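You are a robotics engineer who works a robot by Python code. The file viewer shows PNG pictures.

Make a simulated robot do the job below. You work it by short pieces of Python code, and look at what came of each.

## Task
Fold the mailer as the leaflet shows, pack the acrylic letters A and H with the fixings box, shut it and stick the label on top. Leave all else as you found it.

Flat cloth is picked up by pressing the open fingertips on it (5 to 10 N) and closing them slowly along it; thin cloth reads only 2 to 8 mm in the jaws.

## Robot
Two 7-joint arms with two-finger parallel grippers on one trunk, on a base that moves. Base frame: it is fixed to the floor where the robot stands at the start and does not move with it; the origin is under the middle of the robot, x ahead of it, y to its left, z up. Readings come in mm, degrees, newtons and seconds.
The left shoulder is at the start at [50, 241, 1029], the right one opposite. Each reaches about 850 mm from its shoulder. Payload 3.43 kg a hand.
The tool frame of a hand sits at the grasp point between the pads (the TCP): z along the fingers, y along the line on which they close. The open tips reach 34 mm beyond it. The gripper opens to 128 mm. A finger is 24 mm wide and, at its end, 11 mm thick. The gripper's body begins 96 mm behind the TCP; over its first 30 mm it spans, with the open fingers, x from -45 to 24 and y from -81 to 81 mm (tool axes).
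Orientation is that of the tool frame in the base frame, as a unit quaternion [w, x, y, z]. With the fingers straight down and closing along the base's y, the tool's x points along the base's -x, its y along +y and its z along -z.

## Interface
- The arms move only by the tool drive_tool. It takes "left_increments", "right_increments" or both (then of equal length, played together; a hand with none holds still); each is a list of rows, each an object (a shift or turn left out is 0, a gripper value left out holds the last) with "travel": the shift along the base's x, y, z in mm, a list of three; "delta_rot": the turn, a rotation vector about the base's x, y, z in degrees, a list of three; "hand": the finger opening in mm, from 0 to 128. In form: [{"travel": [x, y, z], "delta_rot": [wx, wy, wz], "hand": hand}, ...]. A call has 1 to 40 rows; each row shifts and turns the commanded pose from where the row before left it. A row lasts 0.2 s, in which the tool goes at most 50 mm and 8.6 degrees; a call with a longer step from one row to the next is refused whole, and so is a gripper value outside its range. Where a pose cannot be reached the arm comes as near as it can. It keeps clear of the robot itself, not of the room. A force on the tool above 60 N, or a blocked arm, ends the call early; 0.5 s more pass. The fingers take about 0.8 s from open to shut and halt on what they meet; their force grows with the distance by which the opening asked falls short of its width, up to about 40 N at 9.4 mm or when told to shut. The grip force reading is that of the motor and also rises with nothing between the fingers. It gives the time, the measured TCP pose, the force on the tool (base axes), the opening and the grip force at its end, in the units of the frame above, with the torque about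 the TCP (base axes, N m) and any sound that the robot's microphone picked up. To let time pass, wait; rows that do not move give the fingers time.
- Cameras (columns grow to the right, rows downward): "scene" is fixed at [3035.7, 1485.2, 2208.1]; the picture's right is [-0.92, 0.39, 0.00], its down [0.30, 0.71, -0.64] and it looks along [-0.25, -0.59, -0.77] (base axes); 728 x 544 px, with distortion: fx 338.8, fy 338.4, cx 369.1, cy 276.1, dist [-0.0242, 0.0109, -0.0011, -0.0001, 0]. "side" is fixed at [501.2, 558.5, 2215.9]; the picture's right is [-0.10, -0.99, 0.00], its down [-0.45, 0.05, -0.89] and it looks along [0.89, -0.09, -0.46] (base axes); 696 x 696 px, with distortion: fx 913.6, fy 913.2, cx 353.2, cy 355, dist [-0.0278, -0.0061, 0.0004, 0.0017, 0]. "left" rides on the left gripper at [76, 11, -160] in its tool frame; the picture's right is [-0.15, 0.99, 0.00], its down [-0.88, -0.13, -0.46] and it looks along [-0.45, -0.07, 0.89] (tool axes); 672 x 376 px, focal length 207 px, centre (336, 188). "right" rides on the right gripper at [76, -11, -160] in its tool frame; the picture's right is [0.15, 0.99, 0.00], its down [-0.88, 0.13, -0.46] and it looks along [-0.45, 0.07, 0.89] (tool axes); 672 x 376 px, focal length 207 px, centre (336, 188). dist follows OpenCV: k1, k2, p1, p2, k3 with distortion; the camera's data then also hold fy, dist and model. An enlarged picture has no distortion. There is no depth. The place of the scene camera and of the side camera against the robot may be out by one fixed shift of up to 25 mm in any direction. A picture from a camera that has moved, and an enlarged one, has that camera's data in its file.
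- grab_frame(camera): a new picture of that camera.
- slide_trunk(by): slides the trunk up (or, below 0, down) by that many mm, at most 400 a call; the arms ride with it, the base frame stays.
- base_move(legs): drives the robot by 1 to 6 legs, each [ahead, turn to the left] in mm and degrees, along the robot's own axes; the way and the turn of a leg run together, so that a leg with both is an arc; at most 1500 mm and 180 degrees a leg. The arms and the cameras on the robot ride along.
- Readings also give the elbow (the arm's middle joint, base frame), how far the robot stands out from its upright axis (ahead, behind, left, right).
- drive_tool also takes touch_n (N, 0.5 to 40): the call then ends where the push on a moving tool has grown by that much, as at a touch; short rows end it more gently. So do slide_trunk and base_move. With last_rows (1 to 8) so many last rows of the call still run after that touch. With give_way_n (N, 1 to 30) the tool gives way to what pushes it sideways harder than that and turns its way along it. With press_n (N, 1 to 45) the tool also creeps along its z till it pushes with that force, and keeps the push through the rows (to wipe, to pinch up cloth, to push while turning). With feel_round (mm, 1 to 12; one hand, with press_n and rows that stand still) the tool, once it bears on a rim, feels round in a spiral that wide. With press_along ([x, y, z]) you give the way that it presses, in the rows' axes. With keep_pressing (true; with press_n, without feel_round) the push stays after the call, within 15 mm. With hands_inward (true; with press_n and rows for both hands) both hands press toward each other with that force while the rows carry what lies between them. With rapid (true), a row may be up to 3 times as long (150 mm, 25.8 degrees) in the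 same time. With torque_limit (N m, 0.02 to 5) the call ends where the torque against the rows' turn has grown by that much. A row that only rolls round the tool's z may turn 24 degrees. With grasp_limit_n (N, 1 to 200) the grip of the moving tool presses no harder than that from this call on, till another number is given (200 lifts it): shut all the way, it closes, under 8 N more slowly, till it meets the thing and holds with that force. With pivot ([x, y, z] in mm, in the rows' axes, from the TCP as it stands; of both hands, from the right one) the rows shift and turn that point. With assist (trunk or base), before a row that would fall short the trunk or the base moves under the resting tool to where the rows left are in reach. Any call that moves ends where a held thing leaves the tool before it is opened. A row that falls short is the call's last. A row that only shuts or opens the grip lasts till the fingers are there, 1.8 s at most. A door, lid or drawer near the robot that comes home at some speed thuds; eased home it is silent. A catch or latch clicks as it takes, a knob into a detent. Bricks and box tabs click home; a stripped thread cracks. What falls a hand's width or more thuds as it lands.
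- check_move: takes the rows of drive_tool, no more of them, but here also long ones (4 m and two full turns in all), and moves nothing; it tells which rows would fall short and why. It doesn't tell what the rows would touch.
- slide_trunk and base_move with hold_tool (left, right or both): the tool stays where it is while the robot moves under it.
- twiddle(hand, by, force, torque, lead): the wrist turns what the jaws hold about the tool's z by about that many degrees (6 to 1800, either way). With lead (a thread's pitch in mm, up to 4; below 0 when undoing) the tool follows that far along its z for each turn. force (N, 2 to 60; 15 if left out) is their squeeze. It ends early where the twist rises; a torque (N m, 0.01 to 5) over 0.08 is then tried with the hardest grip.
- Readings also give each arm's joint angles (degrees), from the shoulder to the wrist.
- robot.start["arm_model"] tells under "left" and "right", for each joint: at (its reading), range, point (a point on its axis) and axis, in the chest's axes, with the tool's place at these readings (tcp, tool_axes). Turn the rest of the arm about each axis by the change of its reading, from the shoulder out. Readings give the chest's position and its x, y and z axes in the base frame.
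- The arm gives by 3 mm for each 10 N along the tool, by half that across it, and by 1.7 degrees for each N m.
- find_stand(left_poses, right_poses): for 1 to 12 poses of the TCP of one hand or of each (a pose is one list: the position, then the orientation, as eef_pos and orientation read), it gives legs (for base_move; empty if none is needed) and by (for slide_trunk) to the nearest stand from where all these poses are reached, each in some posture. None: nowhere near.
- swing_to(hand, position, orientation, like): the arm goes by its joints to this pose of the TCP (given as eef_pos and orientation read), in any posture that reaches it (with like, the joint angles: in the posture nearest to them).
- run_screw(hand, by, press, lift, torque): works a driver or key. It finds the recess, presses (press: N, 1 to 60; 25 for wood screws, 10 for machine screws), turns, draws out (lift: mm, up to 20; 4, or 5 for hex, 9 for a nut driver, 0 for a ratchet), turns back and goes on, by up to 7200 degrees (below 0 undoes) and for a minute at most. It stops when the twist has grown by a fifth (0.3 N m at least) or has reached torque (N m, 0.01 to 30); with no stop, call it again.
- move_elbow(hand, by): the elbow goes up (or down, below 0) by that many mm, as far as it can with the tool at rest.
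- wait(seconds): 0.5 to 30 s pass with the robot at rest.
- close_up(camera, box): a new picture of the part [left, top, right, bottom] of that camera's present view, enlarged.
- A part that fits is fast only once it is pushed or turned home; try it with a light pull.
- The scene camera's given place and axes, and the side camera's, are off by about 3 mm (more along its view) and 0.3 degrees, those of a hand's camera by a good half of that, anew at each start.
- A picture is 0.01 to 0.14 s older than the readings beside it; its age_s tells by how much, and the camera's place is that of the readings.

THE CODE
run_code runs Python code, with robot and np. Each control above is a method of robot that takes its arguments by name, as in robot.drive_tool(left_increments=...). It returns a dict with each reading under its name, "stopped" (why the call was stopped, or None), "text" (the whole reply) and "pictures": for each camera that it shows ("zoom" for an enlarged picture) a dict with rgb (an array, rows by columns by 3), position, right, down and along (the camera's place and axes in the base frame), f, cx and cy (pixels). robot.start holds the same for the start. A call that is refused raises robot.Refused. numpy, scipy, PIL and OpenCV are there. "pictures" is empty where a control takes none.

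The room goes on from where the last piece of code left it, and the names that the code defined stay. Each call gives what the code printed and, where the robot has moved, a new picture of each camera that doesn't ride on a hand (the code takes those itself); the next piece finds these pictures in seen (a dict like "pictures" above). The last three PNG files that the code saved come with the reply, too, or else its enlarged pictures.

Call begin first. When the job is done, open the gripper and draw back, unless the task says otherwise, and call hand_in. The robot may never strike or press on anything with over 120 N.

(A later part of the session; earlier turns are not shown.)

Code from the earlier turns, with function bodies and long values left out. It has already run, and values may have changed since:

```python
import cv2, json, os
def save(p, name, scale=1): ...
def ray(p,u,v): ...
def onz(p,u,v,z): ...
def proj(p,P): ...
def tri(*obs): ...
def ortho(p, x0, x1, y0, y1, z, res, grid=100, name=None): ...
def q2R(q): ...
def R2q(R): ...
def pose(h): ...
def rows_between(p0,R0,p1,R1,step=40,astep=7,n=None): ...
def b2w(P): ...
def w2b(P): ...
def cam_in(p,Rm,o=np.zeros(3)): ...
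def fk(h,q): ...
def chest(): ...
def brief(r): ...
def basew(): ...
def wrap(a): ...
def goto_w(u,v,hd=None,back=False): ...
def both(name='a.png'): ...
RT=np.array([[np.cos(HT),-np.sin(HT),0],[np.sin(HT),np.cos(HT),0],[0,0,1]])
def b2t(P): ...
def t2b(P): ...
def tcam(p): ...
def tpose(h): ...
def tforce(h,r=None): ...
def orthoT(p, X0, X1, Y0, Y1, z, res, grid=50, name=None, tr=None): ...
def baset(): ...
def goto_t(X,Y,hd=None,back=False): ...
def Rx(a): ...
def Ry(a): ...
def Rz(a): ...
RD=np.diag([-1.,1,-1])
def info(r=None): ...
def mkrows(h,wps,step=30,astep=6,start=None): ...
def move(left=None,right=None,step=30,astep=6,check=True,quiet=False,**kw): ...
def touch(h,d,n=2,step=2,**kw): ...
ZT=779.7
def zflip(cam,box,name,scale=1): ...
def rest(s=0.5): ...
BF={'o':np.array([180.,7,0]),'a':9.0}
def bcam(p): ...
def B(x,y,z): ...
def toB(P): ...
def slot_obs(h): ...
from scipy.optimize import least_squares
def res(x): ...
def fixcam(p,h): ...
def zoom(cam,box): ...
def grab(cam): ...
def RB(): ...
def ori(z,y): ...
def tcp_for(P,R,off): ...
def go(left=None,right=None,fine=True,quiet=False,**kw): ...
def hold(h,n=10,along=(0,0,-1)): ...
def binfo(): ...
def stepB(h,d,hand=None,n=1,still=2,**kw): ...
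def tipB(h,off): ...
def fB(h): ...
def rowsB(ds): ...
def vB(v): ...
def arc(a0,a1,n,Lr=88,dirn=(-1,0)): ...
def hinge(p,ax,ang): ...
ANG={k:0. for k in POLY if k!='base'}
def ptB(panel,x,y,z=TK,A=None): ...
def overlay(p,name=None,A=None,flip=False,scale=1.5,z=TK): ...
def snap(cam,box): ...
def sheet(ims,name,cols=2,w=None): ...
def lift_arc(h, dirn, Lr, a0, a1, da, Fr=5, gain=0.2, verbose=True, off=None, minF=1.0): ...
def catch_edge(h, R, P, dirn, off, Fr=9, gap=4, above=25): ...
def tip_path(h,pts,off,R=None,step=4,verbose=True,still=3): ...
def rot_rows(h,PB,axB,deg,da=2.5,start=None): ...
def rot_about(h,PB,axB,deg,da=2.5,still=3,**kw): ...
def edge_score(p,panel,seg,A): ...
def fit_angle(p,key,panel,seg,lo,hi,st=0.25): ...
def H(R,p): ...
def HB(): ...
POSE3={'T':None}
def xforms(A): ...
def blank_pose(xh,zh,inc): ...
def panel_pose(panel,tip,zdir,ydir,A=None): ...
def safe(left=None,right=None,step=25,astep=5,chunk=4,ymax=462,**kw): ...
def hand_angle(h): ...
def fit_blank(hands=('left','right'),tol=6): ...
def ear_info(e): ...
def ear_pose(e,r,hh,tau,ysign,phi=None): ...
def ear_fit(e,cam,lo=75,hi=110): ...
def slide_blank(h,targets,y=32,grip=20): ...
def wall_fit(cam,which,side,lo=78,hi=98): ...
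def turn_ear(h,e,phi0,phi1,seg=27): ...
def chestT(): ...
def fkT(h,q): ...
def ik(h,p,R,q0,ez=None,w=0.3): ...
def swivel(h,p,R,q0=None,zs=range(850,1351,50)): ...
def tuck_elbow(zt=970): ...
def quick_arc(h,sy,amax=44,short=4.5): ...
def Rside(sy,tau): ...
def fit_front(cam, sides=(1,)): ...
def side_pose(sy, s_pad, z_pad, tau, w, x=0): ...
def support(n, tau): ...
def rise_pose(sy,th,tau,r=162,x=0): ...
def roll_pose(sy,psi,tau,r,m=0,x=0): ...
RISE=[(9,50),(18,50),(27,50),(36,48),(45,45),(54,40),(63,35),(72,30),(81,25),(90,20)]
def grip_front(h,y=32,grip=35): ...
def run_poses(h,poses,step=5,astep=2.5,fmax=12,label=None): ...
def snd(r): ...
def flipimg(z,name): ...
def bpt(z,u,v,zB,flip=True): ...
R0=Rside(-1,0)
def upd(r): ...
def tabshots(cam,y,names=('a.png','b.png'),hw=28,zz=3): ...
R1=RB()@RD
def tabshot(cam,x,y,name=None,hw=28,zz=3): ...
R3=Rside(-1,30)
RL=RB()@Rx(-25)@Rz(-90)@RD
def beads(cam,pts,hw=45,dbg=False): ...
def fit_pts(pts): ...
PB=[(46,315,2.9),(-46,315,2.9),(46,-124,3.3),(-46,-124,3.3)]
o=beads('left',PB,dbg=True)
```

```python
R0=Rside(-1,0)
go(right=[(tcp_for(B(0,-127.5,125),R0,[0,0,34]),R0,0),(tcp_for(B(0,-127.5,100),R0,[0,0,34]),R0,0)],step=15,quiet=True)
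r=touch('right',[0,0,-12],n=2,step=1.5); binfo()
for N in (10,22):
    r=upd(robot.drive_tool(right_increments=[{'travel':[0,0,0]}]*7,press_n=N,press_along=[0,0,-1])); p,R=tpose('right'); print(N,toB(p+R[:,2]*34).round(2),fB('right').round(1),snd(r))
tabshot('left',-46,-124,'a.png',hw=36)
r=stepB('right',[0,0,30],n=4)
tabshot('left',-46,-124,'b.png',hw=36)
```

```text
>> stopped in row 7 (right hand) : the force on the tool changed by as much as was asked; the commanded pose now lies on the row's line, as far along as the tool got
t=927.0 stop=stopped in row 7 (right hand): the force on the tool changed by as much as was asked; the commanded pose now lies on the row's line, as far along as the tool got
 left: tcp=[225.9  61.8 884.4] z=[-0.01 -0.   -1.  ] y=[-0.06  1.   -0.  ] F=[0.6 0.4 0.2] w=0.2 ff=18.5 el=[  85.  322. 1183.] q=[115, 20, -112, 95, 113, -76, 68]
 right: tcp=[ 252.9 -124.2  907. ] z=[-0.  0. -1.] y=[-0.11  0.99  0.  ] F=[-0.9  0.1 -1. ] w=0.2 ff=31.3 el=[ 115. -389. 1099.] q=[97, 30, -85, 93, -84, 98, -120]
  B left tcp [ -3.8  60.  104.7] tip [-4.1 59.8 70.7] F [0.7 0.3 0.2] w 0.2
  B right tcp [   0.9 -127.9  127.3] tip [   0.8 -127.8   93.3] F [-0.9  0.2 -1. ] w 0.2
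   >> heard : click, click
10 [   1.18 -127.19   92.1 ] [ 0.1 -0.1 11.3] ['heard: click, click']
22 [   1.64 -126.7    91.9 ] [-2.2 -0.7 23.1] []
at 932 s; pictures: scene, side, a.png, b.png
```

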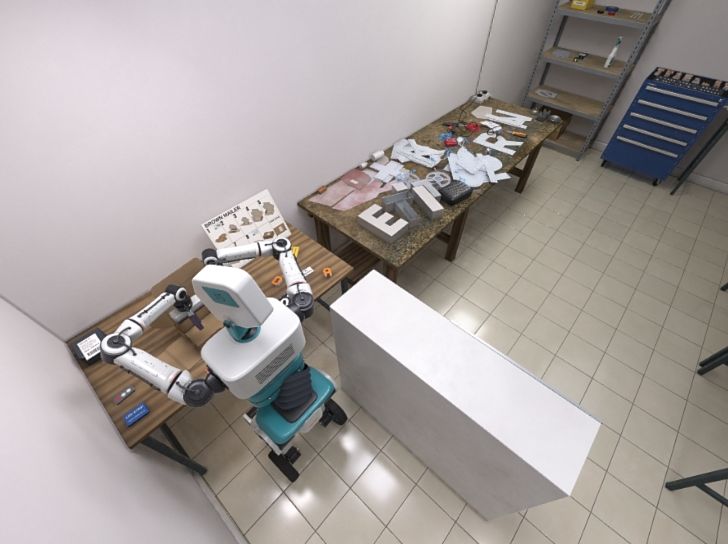

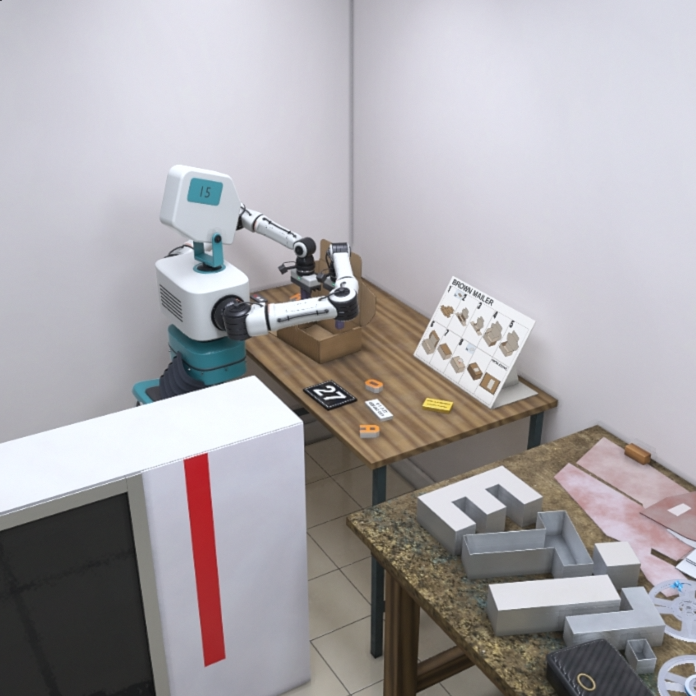

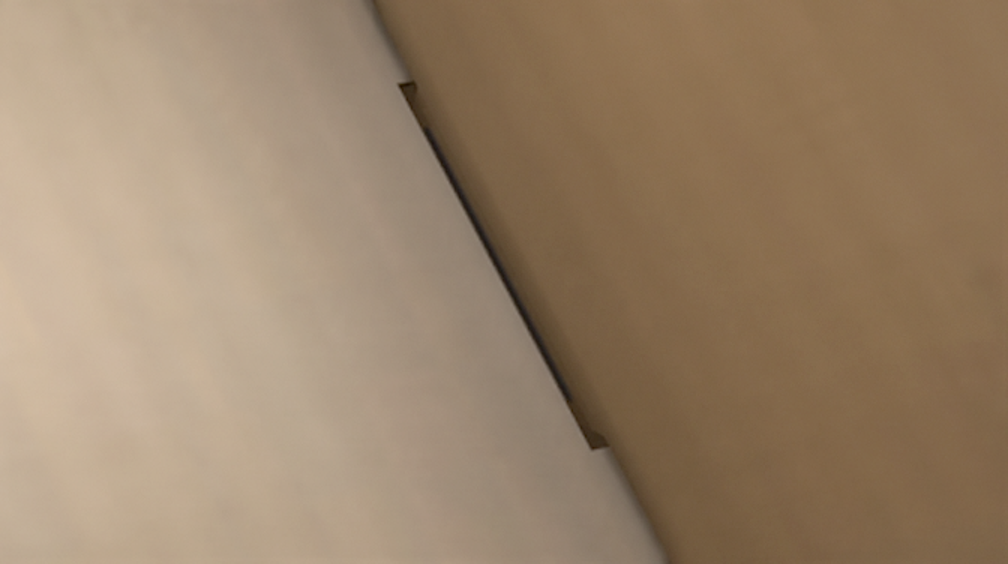

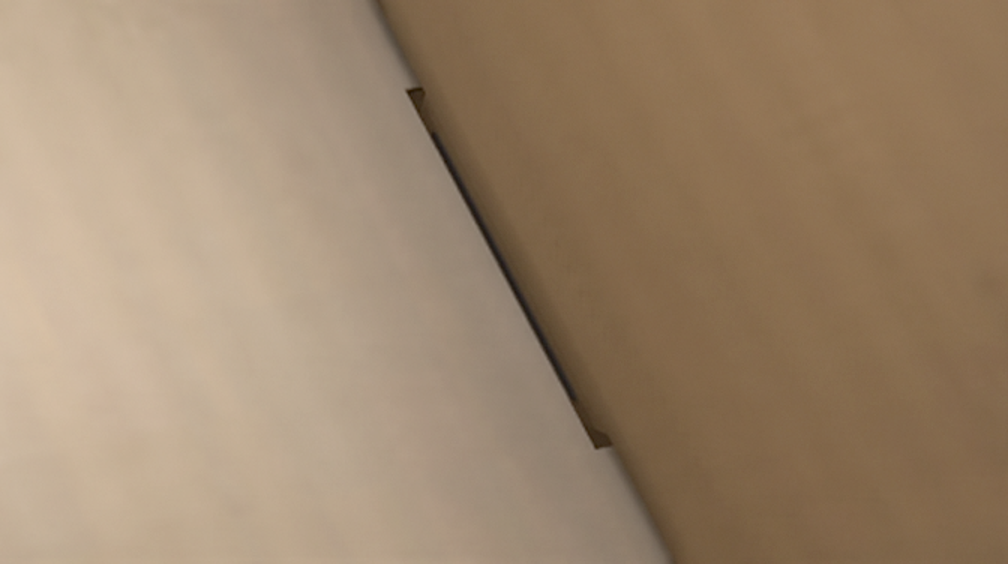

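```python
info()
```

```text
t=931.6 stop=None
 left: tcp=[224.3  62.3 884.5] z=[-0. -0. -1.] y=[-0.06  1.   -0.  ] F=[0.4 0.  0.1] w=0.2 ff=17.7 el=[  85.  322. 1183.] q=[115, 20, -112, 95, 113, -76, 68]
 right: tcp=[ 252.8 -123.4  924.2] z=[-0.  0. -1.] y=[-0.12  0.99  0.  ] F=[ 1.1  0.3 -0.6] w=0.2 ff=30.3 el=[ 119. -389. 1107.] q=[98, 30, -84, 92, -82, 99, -120]
at 932 s; pictures: none, as the robot has not moved
```

```python
BF0=dict(o=BF['o'].copy(),a=BF['a'])
for (X,Y,a) in [(250,-105,2),(250,-105,12)]:
    BF['o']=np.array([X,Y,0.]); BF['a']=a; print('box',X,Y,a)
    for nm,(p,R,w) in [('start',(tcp_for(B(0,335,19),Rside(1,50),[0,0,34]),Rside(1,50),0)),('r27',rise_pose(1,27,50)),('r54',rise_pose(1,54,40)),('r90',rise_pose(1,90,20)),('roll45',roll_pose(1,45,20,64,8)),('roll150',roll_pose(1,150,0,60,0))]:
        print(nm,p.round()); swivel('left',p,R,zs=range(900,1351,75))
BF.update(BF0)
```

```text
box 250 -105 2
start [237. 256. 821.]
   [-61. 448. 900.] [ 34.  47. -18.  84. 101. -95.  17.]
   [-65. 489. 975.] [ 51.  62. -52.  84. 121. -78.  11.]
   [ -53.  499. 1050.] [  84.   66. -100.   84.  142.  -67.   -0.]
   [ -30.  483. 1115.] [ 111.   58. -139.   84.  164.  -60.  -15.]
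r27 [239. 203. 867.]
   [-39. 434. 900.] [ 38.  44. -18.  92. 100. -95.  29.]
   [-48. 481. 975.] [ 54.  58. -48.  92. 117. -78.  24.]
   [ -45.  495. 1050.] [ 83.  64. -90.  92. 135. -65.  14.]
   [ -31.  482. 1125.] [ 113.   58. -132.   92.  158.  -57.   -1.]
r54 [241. 152. 931.]
   [ 31. 364. 900.] [  49.   27.  -13.   97.   84. -114.   47.]
   [  7. 443. 975.] [ 62.  47. -41.  97. 103. -91.  46.]
   [  -6.  471. 1050.] [ 83.  55. -73.  97. 118. -75.  40.]
   [ -14.  471. 1125.] [ 109.   55. -108.   97.  134.  -63.   30.]
   [ -16.  442. 1200.] [ 130.   47. -139.   97.  156.  -54.   15.]
r90 [245.  49. 971.]
   [  95.  349. 1050.] [  84.   26.  -59.   91.   94. -101.   66.]
   [  78.  372. 1125.] [101.  31. -83.  91. 110. -85.  62.]
   [  54.  364. 1200.] [ 119.   29. -108.   91.  127.  -70.   55.]
   [  23.  318. 1275.] [ 137.   20. -134.   91.  152.  -58.   38.]
roll45 [245.  24. 941.]
   [101. 292. 975.] [  69.   14.  -42.   92.   76. -113.   65.]
   [  98.  343. 1050.] [ 85.  25. -65.  92.  94. -94.  67.]
   [  85.  358. 1125.] [102.  28. -88.  92. 109. -79.  64.]
   [  65.  345. 1200.] [ 119.   25. -112.   92.  127.  -64.   56.]
   [  34.  290. 1275.] [ 136.   14. -138.   92.  156.  -52.   37.]
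roll150 [246.   9. 855.]
   [108. 250. 975.] [  71.    7.  -59.   84.   66. -114.   66.]
   [ 118.  278. 1050.] [ 86.  12. -81.  84.  85. -98.  70.]
   [ 113.  277. 1125.] [ 101.   12. -101.   84.  102.  -83.   69.]
   [  94.  244. 1200.] [ 117.    6. -123.   84.  123.  -67.   62.]
box 250 -105 12
start [175. 248. 821.]
   [-150.  478.  900.] [  9.  56.  -3. 107. 104. -82.  29.]
   [-150.  513.  975.] [ 17.  72. -23. 107. 117. -66.  23.]
   [-135.  525. 1050.] [ 75.  81. -91. 107. 134. -53.  12.]
r27 [186. 197. 867.]
   [-111.  469.  900.] [ 21.  53. -10. 113. 101. -82.  42.]
   [-117.  507.  975.] [ 33.  69. -32. 113. 113. -66.  37.]
   [-112.  520. 1050.] [ 77.  77. -85. 113. 127. -53.  28.]
   [ -97.  511. 1125.] [ 127.   70. -144.  113.  147.  -42.   13.]
r54 [197. 146. 931.]
   [-13. 414. 900.] [  43.   38.  -16.  115.   89. -102.   63.]
   [-35. 473. 975.] [ 55.  55. -38. 115. 101. -83.  62.]
   [ -49.  497. 1050.] [ 81.  65. -70. 115. 112. -67.  57.]
   [ -58.  496. 1125.] [ 115.   64. -112.  115.  125.  -54.   49.]
   [ -62.  471. 1200.] [ 139.   55. -143.  115.  145.  -43.   34.]
r90 [218.  45. 971.]
   [ 97. 315. 985.] [  71.   18.  -40.  101.   80. -115.   81.]
   [  88.  363. 1050.] [ 84.  29. -59. 101.  93. -99.  82.]
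   [  69.  386. 1125.] [102.  34. -82. 101. 106. -83.  79.]
   [  44.  380. 1200.] [ 120.   33. -106.  101.  121.  -68.   73.]
   [  10.  341. 1275.] [ 138.   24. -130.  101.  143.  -54.   59.]
roll45 [223.  21. 941.]
   [ 96. 308. 975.] [  69.   17.  -45.  100.   77. -110.   81.]
   [  92.  355. 1050.] [ 85.  27. -66. 100.  92. -92.  83.]
   [  79.  370. 1125.] [102.  31. -87. 100. 105. -77.  80.]
   [  57.  359. 1200.] [ 119.   28. -110.  100.  120.  -62.   74.]
   [  25.  313. 1275.] [ 136.   19. -133.  100.  145.  -48.   58.]
roll150 [226.   6. 855.]
   [107. 257. 975.] [  71.    8.  -61.   89.   68. -114.   80.]
   [ 117.  284. 1050.] [ 86.  13. -81.  89.  86. -98.  84.]
   [ 112.  282. 1125.] [ 101.   13. -100.   89.  101.  -83.   83.]
   [  93.  253. 1200.] [ 117.    7. -121.   89.  120.  -67.   77.]
   [  43.  164. 1270.] [ 135.  -10. -147.   89.  158.  -50.   55.]
at 932 s; pictures: none, as the robot has not moved
```

```python
for (X,Y,a) in [(300,-120,0),(300,-120,-7),(320,-130,-3)]:
    BF['o']=np.array([X,Y,0.]); BF['a']=a; print('box',X,Y,a)
    for nm,(p,R,w) in [('start',(tcp_for(B(0,335,19),Rside(1,50),[0,0,34]),Rside(1,50),0)),('r27',rise_pose(1,27,50)),('r54',rise_pose(1,54,40)),('r90',rise_pose(1,90,20)),('roll150',roll_pose(1,150,0,60,0))]:
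        print(nm,p.round()); swivel('left',p,R,zs=range(975,1201,75))
    print('right'); 
    for P,R in[(B(0,-129,70),Rside(-1,0)),(B(0,-60,37),Rside(-1,0)),(tcp_for(B(0,112,11),RB()@Rx(25)@RD,[0,0,34]),RB()@Rx(25)@RD)]:
        swivel('right',P,R,zs=[1080])
BF.update(BF0)
```

```text
box 300 -120 0
start [300. 241. 821.]
   [  1. 449. 975.] [ 62.  49. -58.  65. 119. -84.   6.]
   [  12.  457. 1050.] [  86.   51. -103.   65.  147.  -72.   -5.]
r27 [300. 188. 867.]
   [ 11. 440. 975.] [ 63.  46. -53.  74. 115. -83.  19.]
   [  14.  456. 1050.] [ 85.  51. -92.  74. 138. -71.   9.]
   [  26.  439. 1120.] [ 106.   46. -128.   74.  164.  -63.   -6.]
r54 [300. 137. 931.]
   [ 53. 393. 975.] [ 66.  34. -40.  80.  96. -97.  38.]
   [  41.  429. 1050.] [ 84.  44. -73.  80. 117. -80.  33.]
   [  35.  429. 1125.] [ 105.   44. -106.   80.  138.  -68.   23.]
   [  33.  398. 1196.] [ 123.   36. -137.   80.  164.  -60.    7.]
r90 [300.  34. 971.]
   [ 112.  301. 1050.] [  84.   16.  -56.   73.   87. -104.   54.]
   [  99.  327. 1125.] [101.  22. -84.  73. 109. -87.  52.]
   [  77.  316. 1200.] [ 118.   20. -112.   73.  133.  -73.   43.]
roll150 [300.  -6. 855.]
   [109. 196. 975.] [  70.   -4.  -50.   65.   51. -115.   50.]
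   [ 123.  234. 1050.] [ 86.   4. -79.  65.  82. -98.  57.]
   [ 119.  231. 1125.] [ 102.    4. -105.   65.  107.  -82.   56.]
   [  92.  182. 1200.] [ 118.   -6. -137.   65.  141.  -66.   45.]
right
   [  79. -453. 1080.] [  93.   44.  -91.   88.  -88.   91. -133.]
   [ 107. -409. 1080.] [  93.   34.  -97.   86.  -87.   85. -126.]
   [ 127. -364. 1080.] [  93.   25. -101.   81.  -71.   60. -127.]
box 300 -120 -7
start [344. 238. 821.]
   [ 69. 368. 975.] [  67.   29.  -42.   34.   99. -102.   -7.]
   [  78.  381. 1050.] [  88.   32. -117.   34.  162.  -87.  -19.]
r27 [338. 186. 867.]
   [ 63. 380. 975.] [ 67.  32. -45.  51. 105. -98.   7.]
   [  63.  403. 1050.] [ 86.  38. -93.  51. 141. -83.  -2.]
r54 [331. 135. 931.]
   [ 86. 335. 975.] [  68.   22.  -29.   63.   84. -109.   25.]
   [  74.  388. 1050.] [ 85.  34. -70.  63. 116. -89.  21.]
   [  68.  388. 1125.] [ 104.   34. -108.   63.  144.  -77.   11.]
r90 [319.  32. 971.]
   [ 119.  274. 1050.] [  84.   11.  -51.   63.   83. -108.   41.]
   [ 107.  304. 1125.] [100.  17. -84.  63. 111. -90.  39.]
   [  86.  290. 1200.] [ 117.   14. -116.   63.  139.  -76.   30.]
roll150 [314.  -7. 855.]
   [108. 180. 977.] [  70.   -7.  -45.   60.   45. -115.   38.]
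   [ 124.  222. 1050.] [ 86.   2. -78.  60.  80. -98.  47.]
   [ 119.  219. 1125.] [ 102.    1. -107.   60.  108.  -82.   46.]
   [  88.  159. 1200.] [ 119.  -11. -144.   60.  151.  -65.   31.]
right
   [  72. -461. 1080.] [  93.   46.  -91.   92.  -88.   91. -124.]
   [ 105. -413. 1080.] [  93.   35.  -97.   88.  -87.   85. -118.]
   [ 127. -364. 1080.] [  93.   25. -101.   81.  -74.   59. -119.]
box 320 -130 -3
start [339. 231. 821.]
   [ 48. 400. 975.] [ 66.  37. -55.  46. 112. -92.  -0.]
   [  58.  410. 1050.] [  87.   39. -108.   46.  154.  -79.  -12.]
r27 [336. 178. 867.]
   [ 51. 397. 975.] [ 66.  36. -50.  58. 109. -91.  13.]
   [  52.  417. 1050.] [ 86.  41. -93.  58. 140. -77.   3.]
r54 [333. 126. 931.]
   [ 82. 345. 975.] [  68.   24.  -33.   66.   87. -104.   30.]
   [  70.  393. 1050.] [ 85.  35. -71.  66. 116. -85.  26.]
   [  64.  393. 1125.] [ 104.   35. -107.   66.  142.  -73.   16.]
r90 [328.  23. 971.]
   [ 120.  263. 1050.] [  84.    9.  -50.   61.   80. -107.   44.]
   [ 109.  294. 1125.] [100.  15. -84.  61. 109. -89.  43.]
   [  88.  279. 1200.] [ 117.   12. -117.   61.  140.  -75.   33.]
roll150 [326. -16. 855.]
   [104. 153. 979.] [  70.  -12.  -38.   53.   35. -115.   37.]
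   [ 123.  202. 1050.] [ 86.  -2. -76.  53.  78. -99.  48.]
   [ 118.  198. 1125.] [ 102.   -3. -109.   53.  112.  -82.   46.]
   [  90.  143. 1188.] [ 117.  -14. -147.   53.  155.  -68.   33.]
right
   [  81. -450. 1080.] [  93.   43.  -91.   84.  -88.   91. -134.]
   [ 109. -406. 1080.] [  93.   33.  -98.   81.  -86.   85. -127.]
   [ 128. -360. 1080.] [  93.   24. -101.   76.  -69.   61. -128.]
at 932 s; pictures: none, as the robot has not moved
```

```python
safe(left=[(tcp_for(B(-15,60,135),R1,[0,0,34]),R1,0),(np.array([200,150,ZT+175.]),RD,0)])
go(right=[(tcp_for(B(0,-128.7,110),R0,[0,0,34]),R0,36)],step=15,quiet=True)
go(right=[(tcp_for(B(0,-128.7,30),R0,[0,0,34]),R0,36)],step=12,quiet=True); binfo()
stepB('right',[0,0,0],hand=0,still=7,grasp_limit_n=25); binfo()
p,R=tpose('right'); G=np.linalg.inv(HB())@H(R,p)
BF['o']=np.array([305,-120,0.]); BF['a']=-3; T=HB()@G
safe(right=[(T[:3,3]+[0,0,0.5],T[:3,:3])],step=8,astep=1.0,chunk=8); print(fB('right'))
p,R=tpose('right'); T=H(R,p)@np.linalg.inv(G); BF['o']=np.array([T[0,3],T[1,3],0]); BF['a']=np.degrees(np.arctan2(T[1,0],T[0,0])); print(BF)
o=beads('left',PB,dbg=True); print(o)
overlay(grab('left'),'a.png',flip=True); overlay(grab('right'),'b.png',flip=True); info()
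```

```text
B left tcp [-18.8 151.8 174.7] tip [-18.8 152.  140.7] F [-0.4  0.8  0.6] w 0.2
  B right tcp [  -0.4 -128.9   63.5] tip [  -0.4 -128.8   29.5] F [ 0.2 -0.  -0.1] w 36.0
  B left tcp [-18.8 151.9 174.7] tip [-18.8 152.  140.7] F [-0.3  0.2 -0.7] w 0.2
  B right tcp [  -0.3 -128.8   63.5] tip [  -0.3 -128.7   29.5] F [ 0.2 -0.7  0.5] w 9.0
[0.61 1.26 0.2 ]
{'o': array([ 306.4 , -117.98,    0.  ]), 'a': np.float64(-2.951476100759945)}
46 315 [[0, 0, 30, 10, 194], [31, 0, 40, 13, 232], [71, 0, 41, 11, 245], [190, 47, 104, 420, 29225]]
-46 315 [[277, 0, 17, 62, 560]]
46 -124 []
-46 -124 []
[]
t=947.8 stop=None
 left: tcp=[200.1 151.3 954.4] z=[-0.  0. -1.] y=[0. 1. 0.] F=[-1.2  0.7 -0.6] w=0.2 ff=18.5 el=[  29.  395. 1204.] q=[123, 36, -110, 103, 116, -86, 59]
 right: tcp=[ 299.5 -246.7  843.2] z=[-0.  0. -1.] y=[0.05 1.   0.  ] F=[0.7 1.2 0.2] w=9.0 ff=25.6 el=[  76. -455. 1067.] q=[90, 44, -87, 88, -90, 92, -130]
at 948 s; pictures: scene, side, a.png, b.png
```

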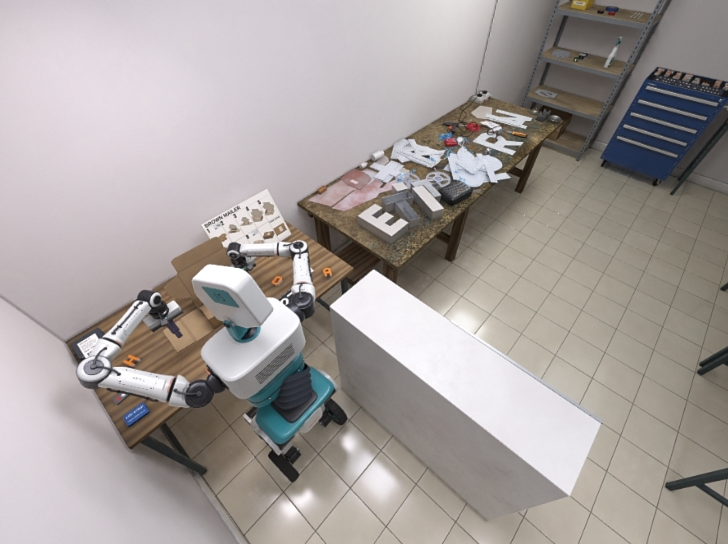

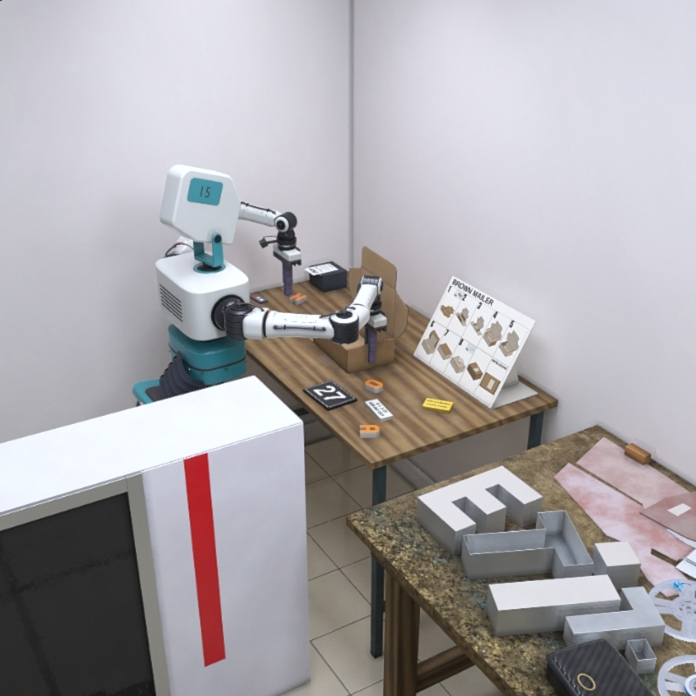

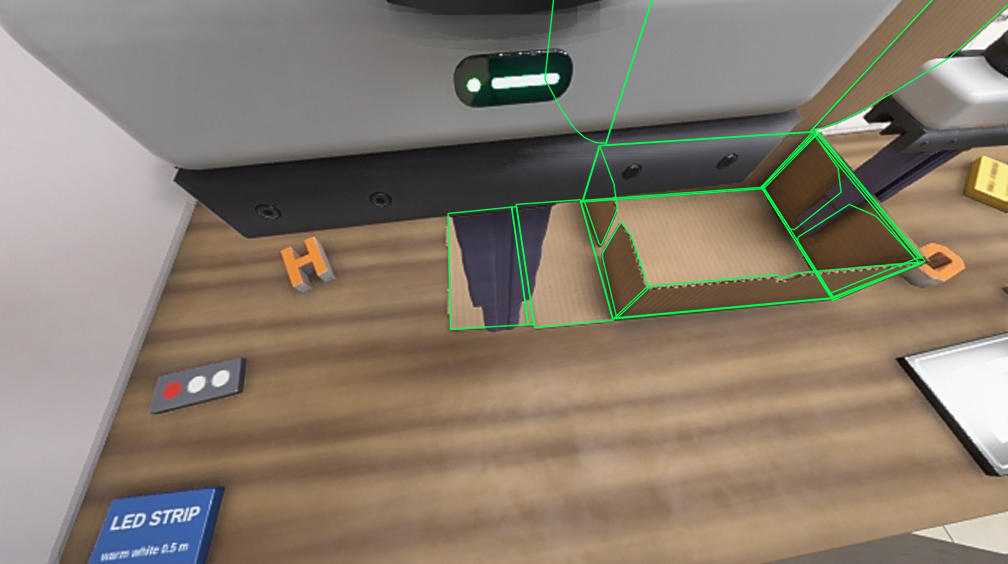

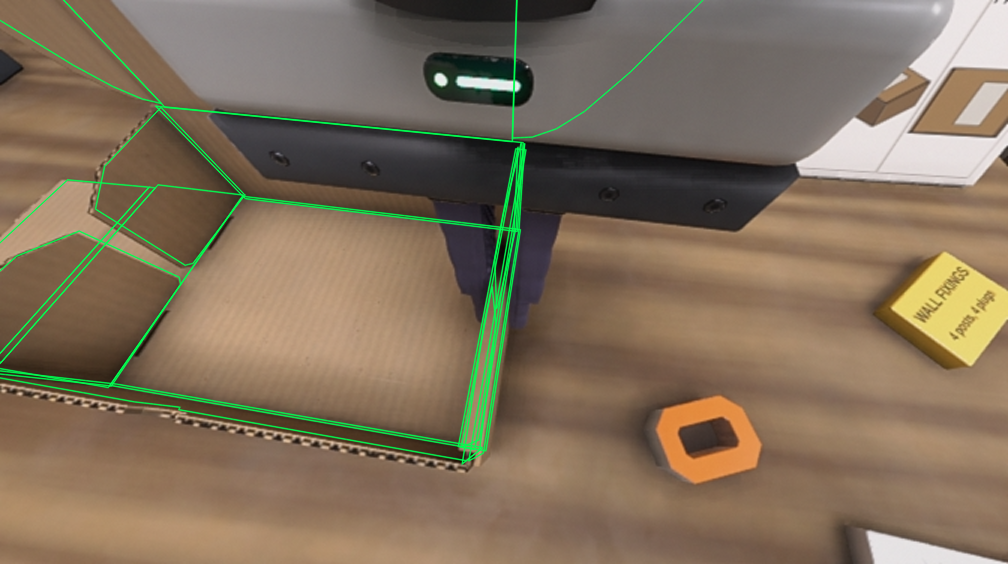

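```python
R50=Rside(1,50)
tuck_elbow(1120)
safe(left=[(tcp_for(B(0,330,120),Rside(1,15),[0,0,34]),Rside(1,15),0)])
o=beads('left',PB,dbg=True); print(o)
if len(o)>=2: fit_pts(o+[(0,-128.7,0,-128.7)])
R50=Rside(1,50)
safe(left=[(tcp_for(B(0,338,70),R50,[0,0,34]),R50,0)]); info()
safe(left=[(tcp_for(B(0,338,21),R50,[0,0,34]),R50,0)],step=12); binfo(); info()
overlay(grab('left'),'a.png',flip=True)
```

```text
elbow [  29.  395. 1204.] -> [  58.  407. 1122.]
46 315 [[91, 0, 203, 359, 53120]]
-46 315 [[132, 143, 3, 173, 495]]
46 -124 []
-46 -124 []
[(-46, 315, np.float64(-45.425), np.float64(317.0469696969697))]
t=954.9 stop=None
 left: tcp=[324.5 244.4 872. ] z=[-0.05 -0.76 -0.64] y=[ 0.03  0.64 -0.77] F=[ 0.5 -0.4  0.1] w=0.2 ff=18.7 el=[  36.  431. 1014.] q=[74, 44, -67, 53, 124, -91, 3]
 right: tcp=[ 299.6 -246.6  843.2] z=[-0.  0. -1.] y=[0.05 1.   0.  ] F=[ 0.2 -0.7 -0.3] w=9.0 ff=26.2 el=[  78. -454. 1074.] q=[90, 44, -89, 88, -90, 91, -130]
  B left tcp [ -1.4 364.   42.9] tip [ -1.2 337.9  21.1] F [-0.7  0.5  0.7] w 0.2
  B right tcp [  -0.2 -128.9   63.5] tip [  -0.2 -128.8   29.5] F [-0.1 -0.7  0.4] w 9.0
t=957.1 stop=None
 left: tcp=[323.8 245.6 822.6] z=[-0.04 -0.77 -0.64] y=[ 0.04  0.64 -0.77] F=[-0.6  0.5  0.7] w=0.2 ff=18.2 el=[ 34. 424. 995.] q=[69, 43, -66, 51, 122, -88, -2]
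 right: tcp=[ 299.5 -246.7  843.2] z=[-0.  0. -1.] y=[0.05 1.   0.  ] F=[-0.1 -0.7  0.4] w=9.0 ff=25.1 el=[  78. -454. 1074.] q=[90, 44, -89, 88, -90, 91, -130]
at 957 s; pictures: scene, side, a.png
```

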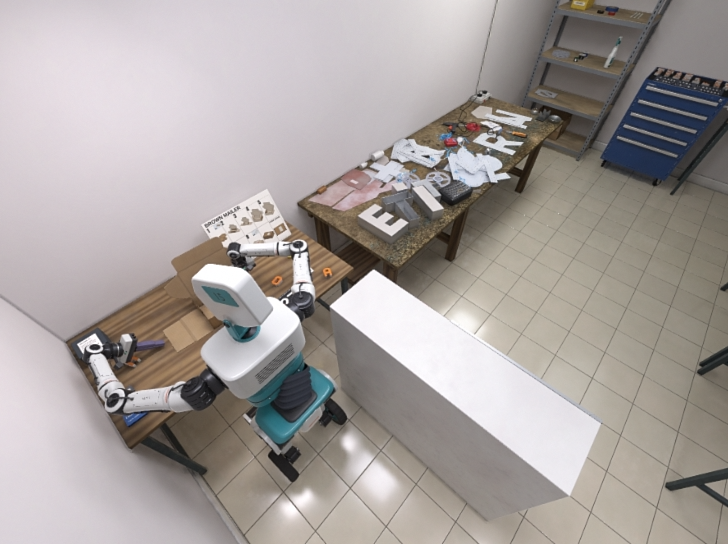

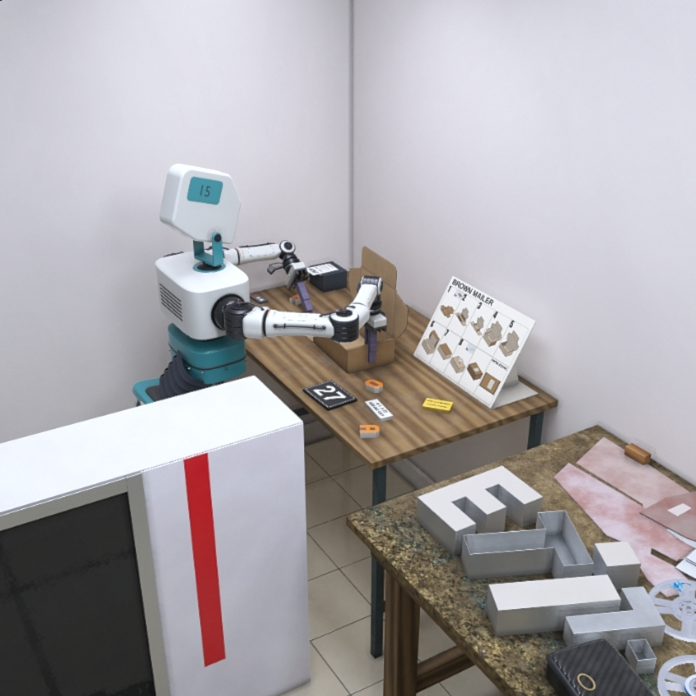

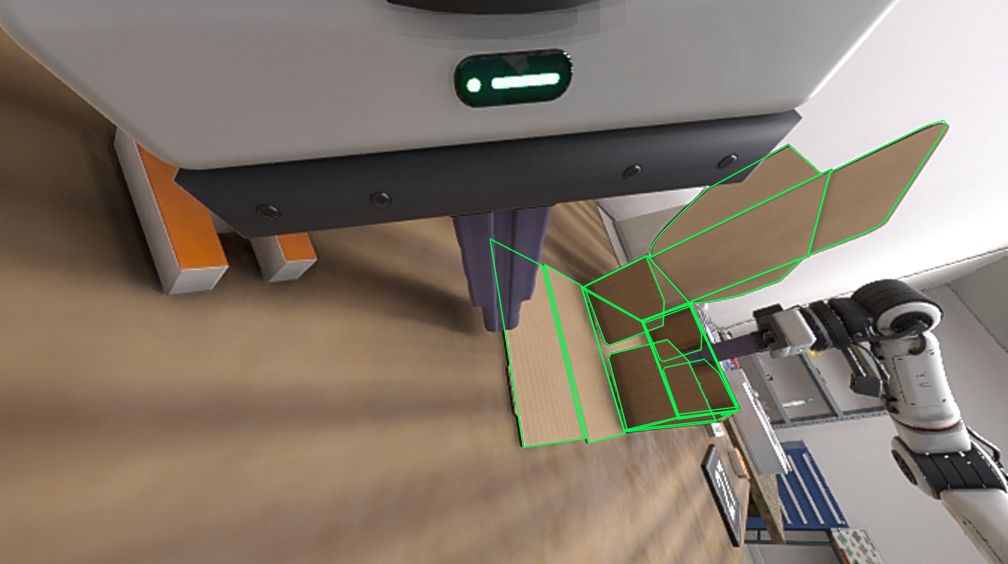

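```python
pR0,RR0=tpose('right')
rot_about('right',(0,-133.4,0),(1,0,0),8,da=1.5); binfo()
POSE3['T']=None
flipimg(zoom('left',[180,20,400,220]),'a.png')
```

```text
rot 8 F [-0.3 -0.8  0.6] M [-0.19 -0.02  0.02] w 9.0 el [ 34. 424. 995.] 
  B left tcp [ -1.3 364.1  43. ] tip [ -1.2 338.   21.2] F [ 0.4  0.7 -0.5] w 0.2
  B right tcp [  -0.5 -139.3   64. ] tip [  -0.6 -134.9   30.3] F [-0.3 -0.8  0.6] w 9.0
at 959 s; pictures: scene, side, a.png
```

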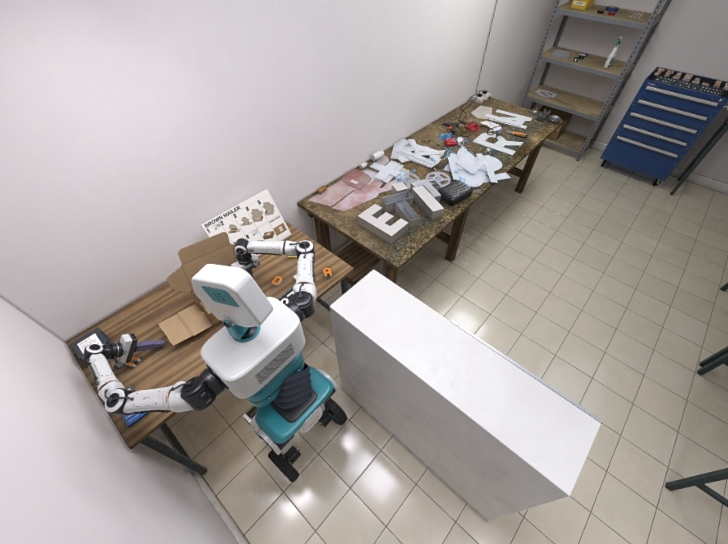

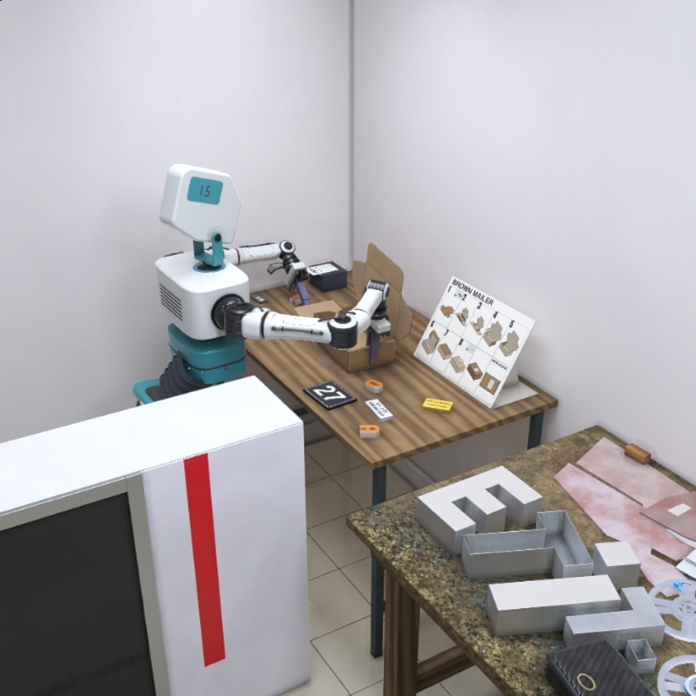

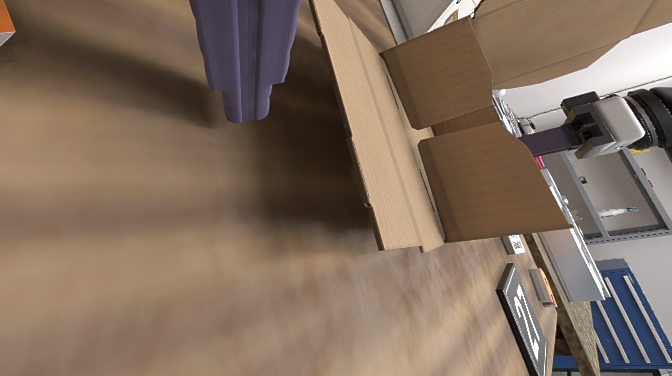

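```python
for a in RISE:
    p,R,w=rise_pose(1,*a); print(a,toB(p+R[:,2]*34).round(1))
tip_path('left',[(0,315,19),(0,297,19)],[0,0,34],R=R50,step=6)
rot_about('right',(0,-133.4,0),(1,0,0),-8,da=1.5); binfo()
flipimg(zoom('left',[180,20,400,220]),'a.png')
```

```text
(9, 50) [ -0.  297.6  17.4]
(18, 50) [ -0.  291.8  42.2]
(27, 50) [ -0.  282.3  65.8]
(36, 48) [  0.  269.5  87.8]
(45, 45) [  0.  253.6 107.5]
(54, 40) [ -0.  235.  124.8]
(63, 35) [ -0.  214.  138.8]
(72, 30) [ -0.  191.1 149.4]
(81, 25) [ -0.  166.9 156.3]
(90, 20) [  0.  142.  159.2]
(0, 315, 19) tip [  3.1 316.8  17.4] F [-0.2  0.4 -0.3] 
(0, 297, 19) tip [ -0.3 297.7  20.2] F [ 1.  -0.1  1. ] 
rot -8 F [ 0.5 -0.6 -0.6] M [ 0.03 -0.02  0.01] w 9.0 el [ 34. 425. 994.] 
  B left tcp [ -0.2 323.7  42. ] tip [ -0.4 297.7  20. ] F [-0.1  0.2 -0.7] w 0.2
  B right tcp [   0.2 -130.6   63. ] tip [   0.1 -130.5   29. ] F [ 0.5 -0.6 -0.6] w 9.0
at 964 s; pictures: scene, side, a.png
```

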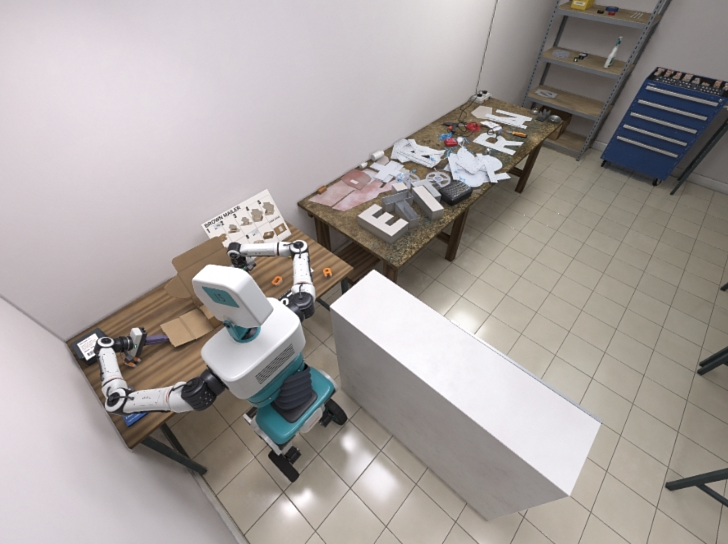

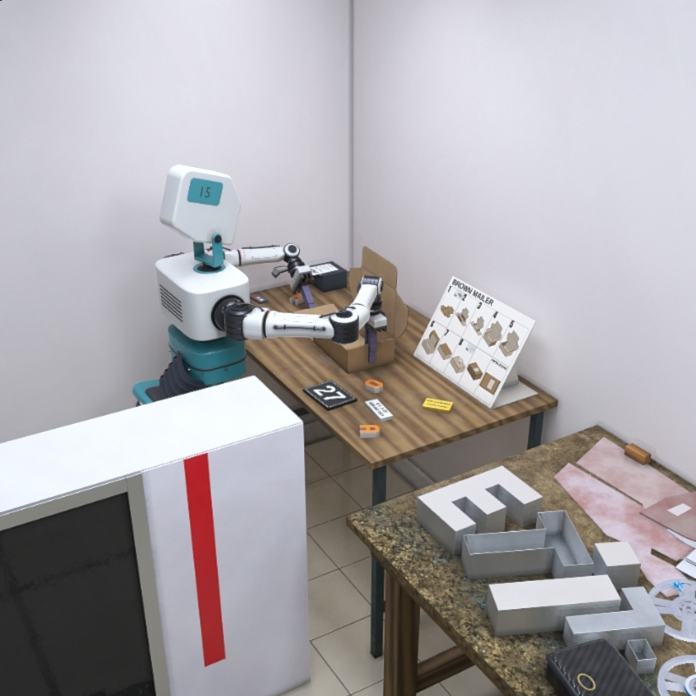

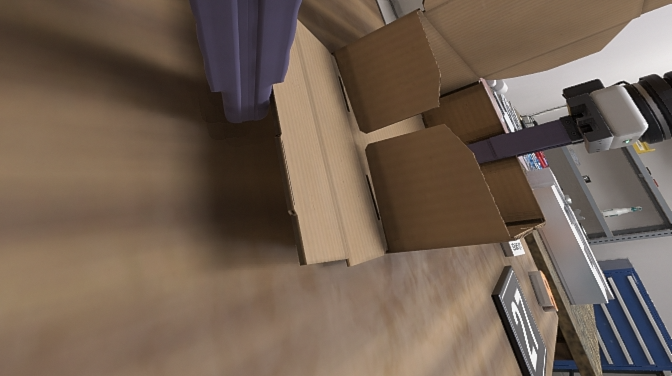

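```python
R0=Rside(-1,0)
stepB('right',[0,0,0],hand=32,still=4); stepB('right',[0,0,82],n=5)
go(right=[(tcp_for(B(0,-62,112),R0,[0,0,34]),R0,56),(tcp_for(B(0,-62,16),R0,[0,0,34]),R0,56)],step=12,quiet=True)
r=touch('right',[0,0,-20],n=3,step=1.5); hold('right',20); binfo()
o=beads('right',[(46,-124,2.5),(-46,-124,2.5)],dbg=True); print(o)
ANG['soL']=13
g=grab('right'); overlay(g,'a.png',flip=True)
im=orthoT(zoom('right',[200,20,560,222]),-110,110,-150,150,ZT+2.8,0.3,20,'b.png',bcam)
```

```text
>> stopped in row 12 (right hand) : the force on the tool changed by as much as was asked; the commanded pose now lies on the row's line, as far along as the tool got
t=974.5 stop=stopped in row 12 (right hand): the force on the tool changed by as much as was asked; the commanded pose now lies on the row's line, as far along as the tool got
 left: tcp=[322.7 205.4 821.8] z=[-0.04 -0.76 -0.65] y=[ 0.03  0.65 -0.76] F=[0.3 0.5 0.8] w=0.2 ff=18.6 el=[ 34. 425. 994.] q=[70, 43, -69, 58, 124, -83, 4]
 right: tcp=[ 302.8 -177.9  817.9] z=[-0.  0. -1.] y=[0.05 1.   0.  ] F=[-0.3  0.   0.3] w=56.1 ff=0.1 el=[ 110. -410. 1056.] q=[88, 34, -90, 85, -92, 89, -124]
t=975.4 stop=None
 left: tcp=[320.8 205.4 823.1] z=[-0.04 -0.76 -0.65] y=[ 0.03  0.65 -0.76] F=[0.3 1.1 0.2] w=0.2 ff=18.2 el=[ 36. 424. 993.] q=[70, 43, -69, 58, 124, -82, 4]
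 right: tcp=[ 302.7 -177.8  817.7] z=[ 0.  0. -1.] y=[0.05 1.   0.  ] F=[-3.4 -1.9 20.8] w=56.1 ff=0.1 el=[ 108. -408. 1055.] q=[88, 34, -90, 85, -92, 89, -124]
  B left tcp [ -2.3 323.7  43.4] tip [ -2.3 297.8  21.4] F [0.2 1.1 0.2] w 0.2
  B right tcp [ -0.6 -60.   38. ] tip [ -0.6 -60.    4. ] F [-3.3 -2.1 20.8] w 56.1
46 -124 [[0, 0, 294, 467, 99045]]
-46 -124 []
[]
at 975 s; pictures: scene, side, a.png, b.png
```

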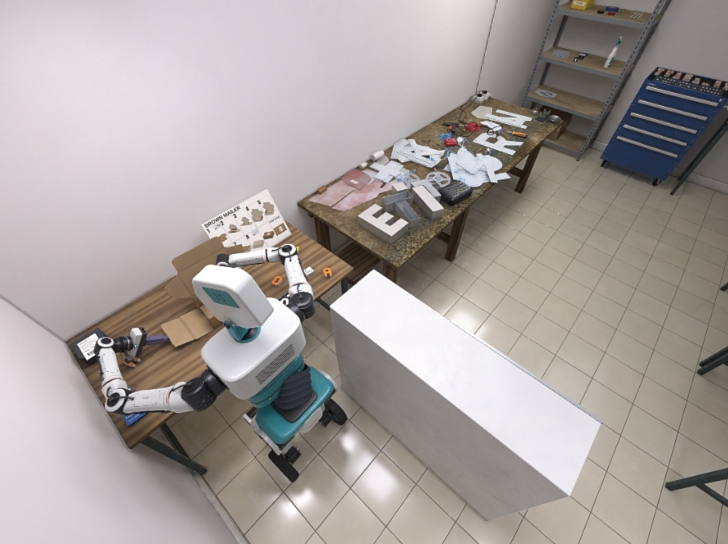

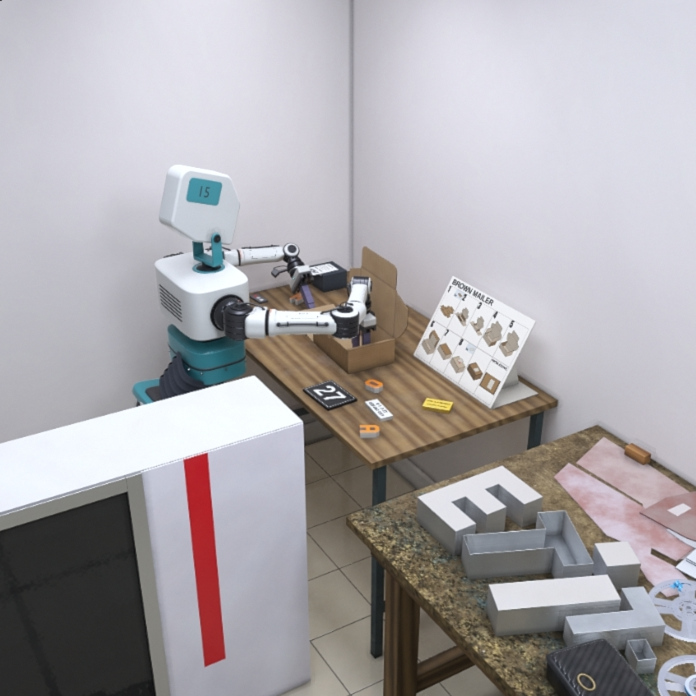

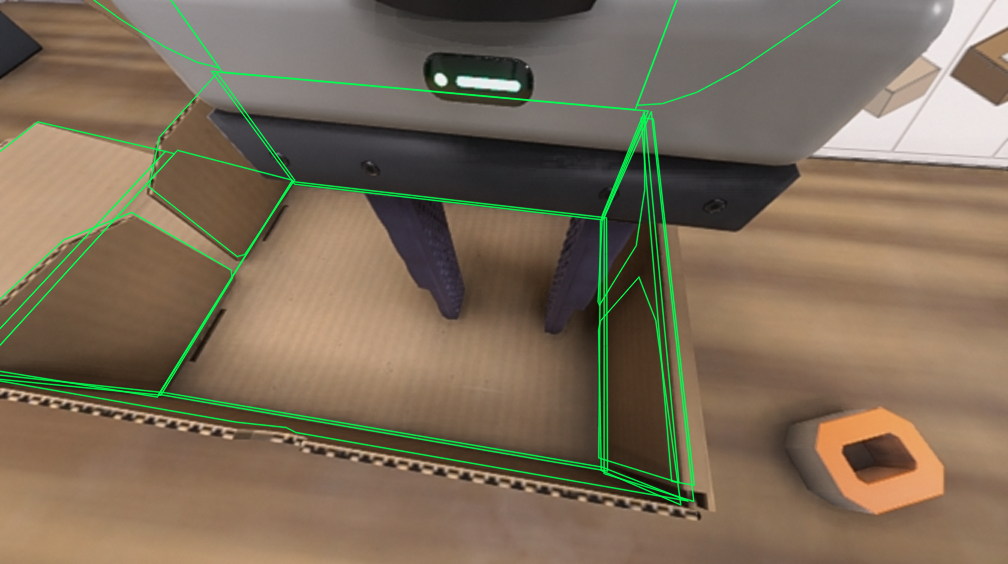

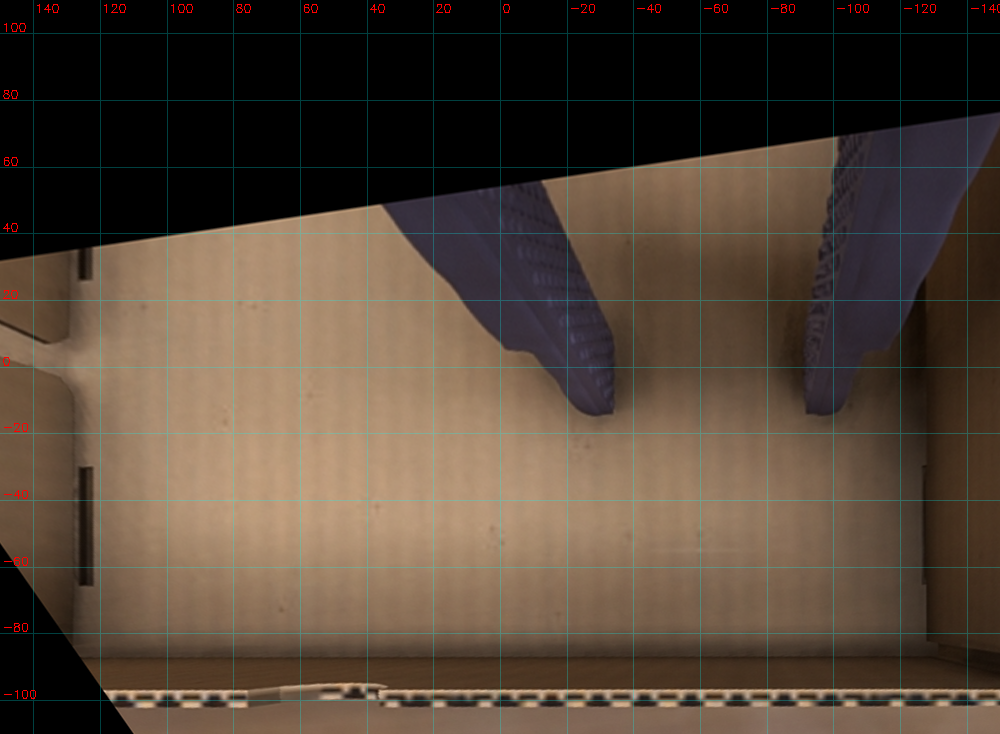

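```python
BF['o']=np.r_[B(-1.7,-2.1,0)[:2],0]
ok=run_poses('left',[rise_pose(1,*a) for a in RISE[1:]],label=RISE[1:])
ANG['soL']=88
overlay(grab('left'),'a.png',flip=True); overlay(grab('right'),'b.png',flip=True); overlay(zoom('side',[275,235,445,405]),'c.png')
```

```text
(18, 50) err [ 1.6 -0.2 -1. ] F [-0.4  0.4  0.3] w 0.2 ff 18.3 Fo [-3.6 -3.  20.4] elL 425  
(27, 50) err [0.  2.8 0.6] F [-1.4  0.2 -1.8] w 0.2 ff 18.2 Fo [-3.8 -2.4 20.1] elL 427  
(36, 48) err [ 1.2 -2.2 -1.5] F [-0.9  0.9 -1. ] w 0.2 ff 18.2 Fo [-3.2 -2.6 19.1] elL 424  
(45, 45) err [-2.4  0.6  0. ] F [ 0.1  0.4 -0.5] w 0.2 ff 18.5 Fo [-3.  -2.9 19.7] elL 421  
(54, 40) err [-0.5  0.3  0.6] F [ 0.9  1.  -1.1] w 0.2 ff 18.0 Fo [-3.7 -2.5 20. ] elL 409  
(63, 35) err [0.  0.7 0.4] F [-0.   1.8  0.4] w 0.2 ff 18.4 Fo [-2.9 -1.8 19.6] elL 395  
(72, 30) err [ 1.4 -1.6 -0.7] F [-0.4  0.8  0.2] w 0.2 ff 18.5 Fo [-3.2 -3.  19.7] elL 369  
(81, 25) err [ 1.   1.4 -0.4] F [ 0.9 -0.6 -0.8] w 0.2 ff 18.7 Fo [-3.2 -2.4 19.6] elL 348  
(90, 20) err [-1.  -0.5  0.9] F [ 0.5  0.9 -0.3] w 0.2 ff 18.5 Fo [-3.  -1.9 20. ] elL 313
at 993 s; pictures: scene, side, a.png, b.png, c.png
```

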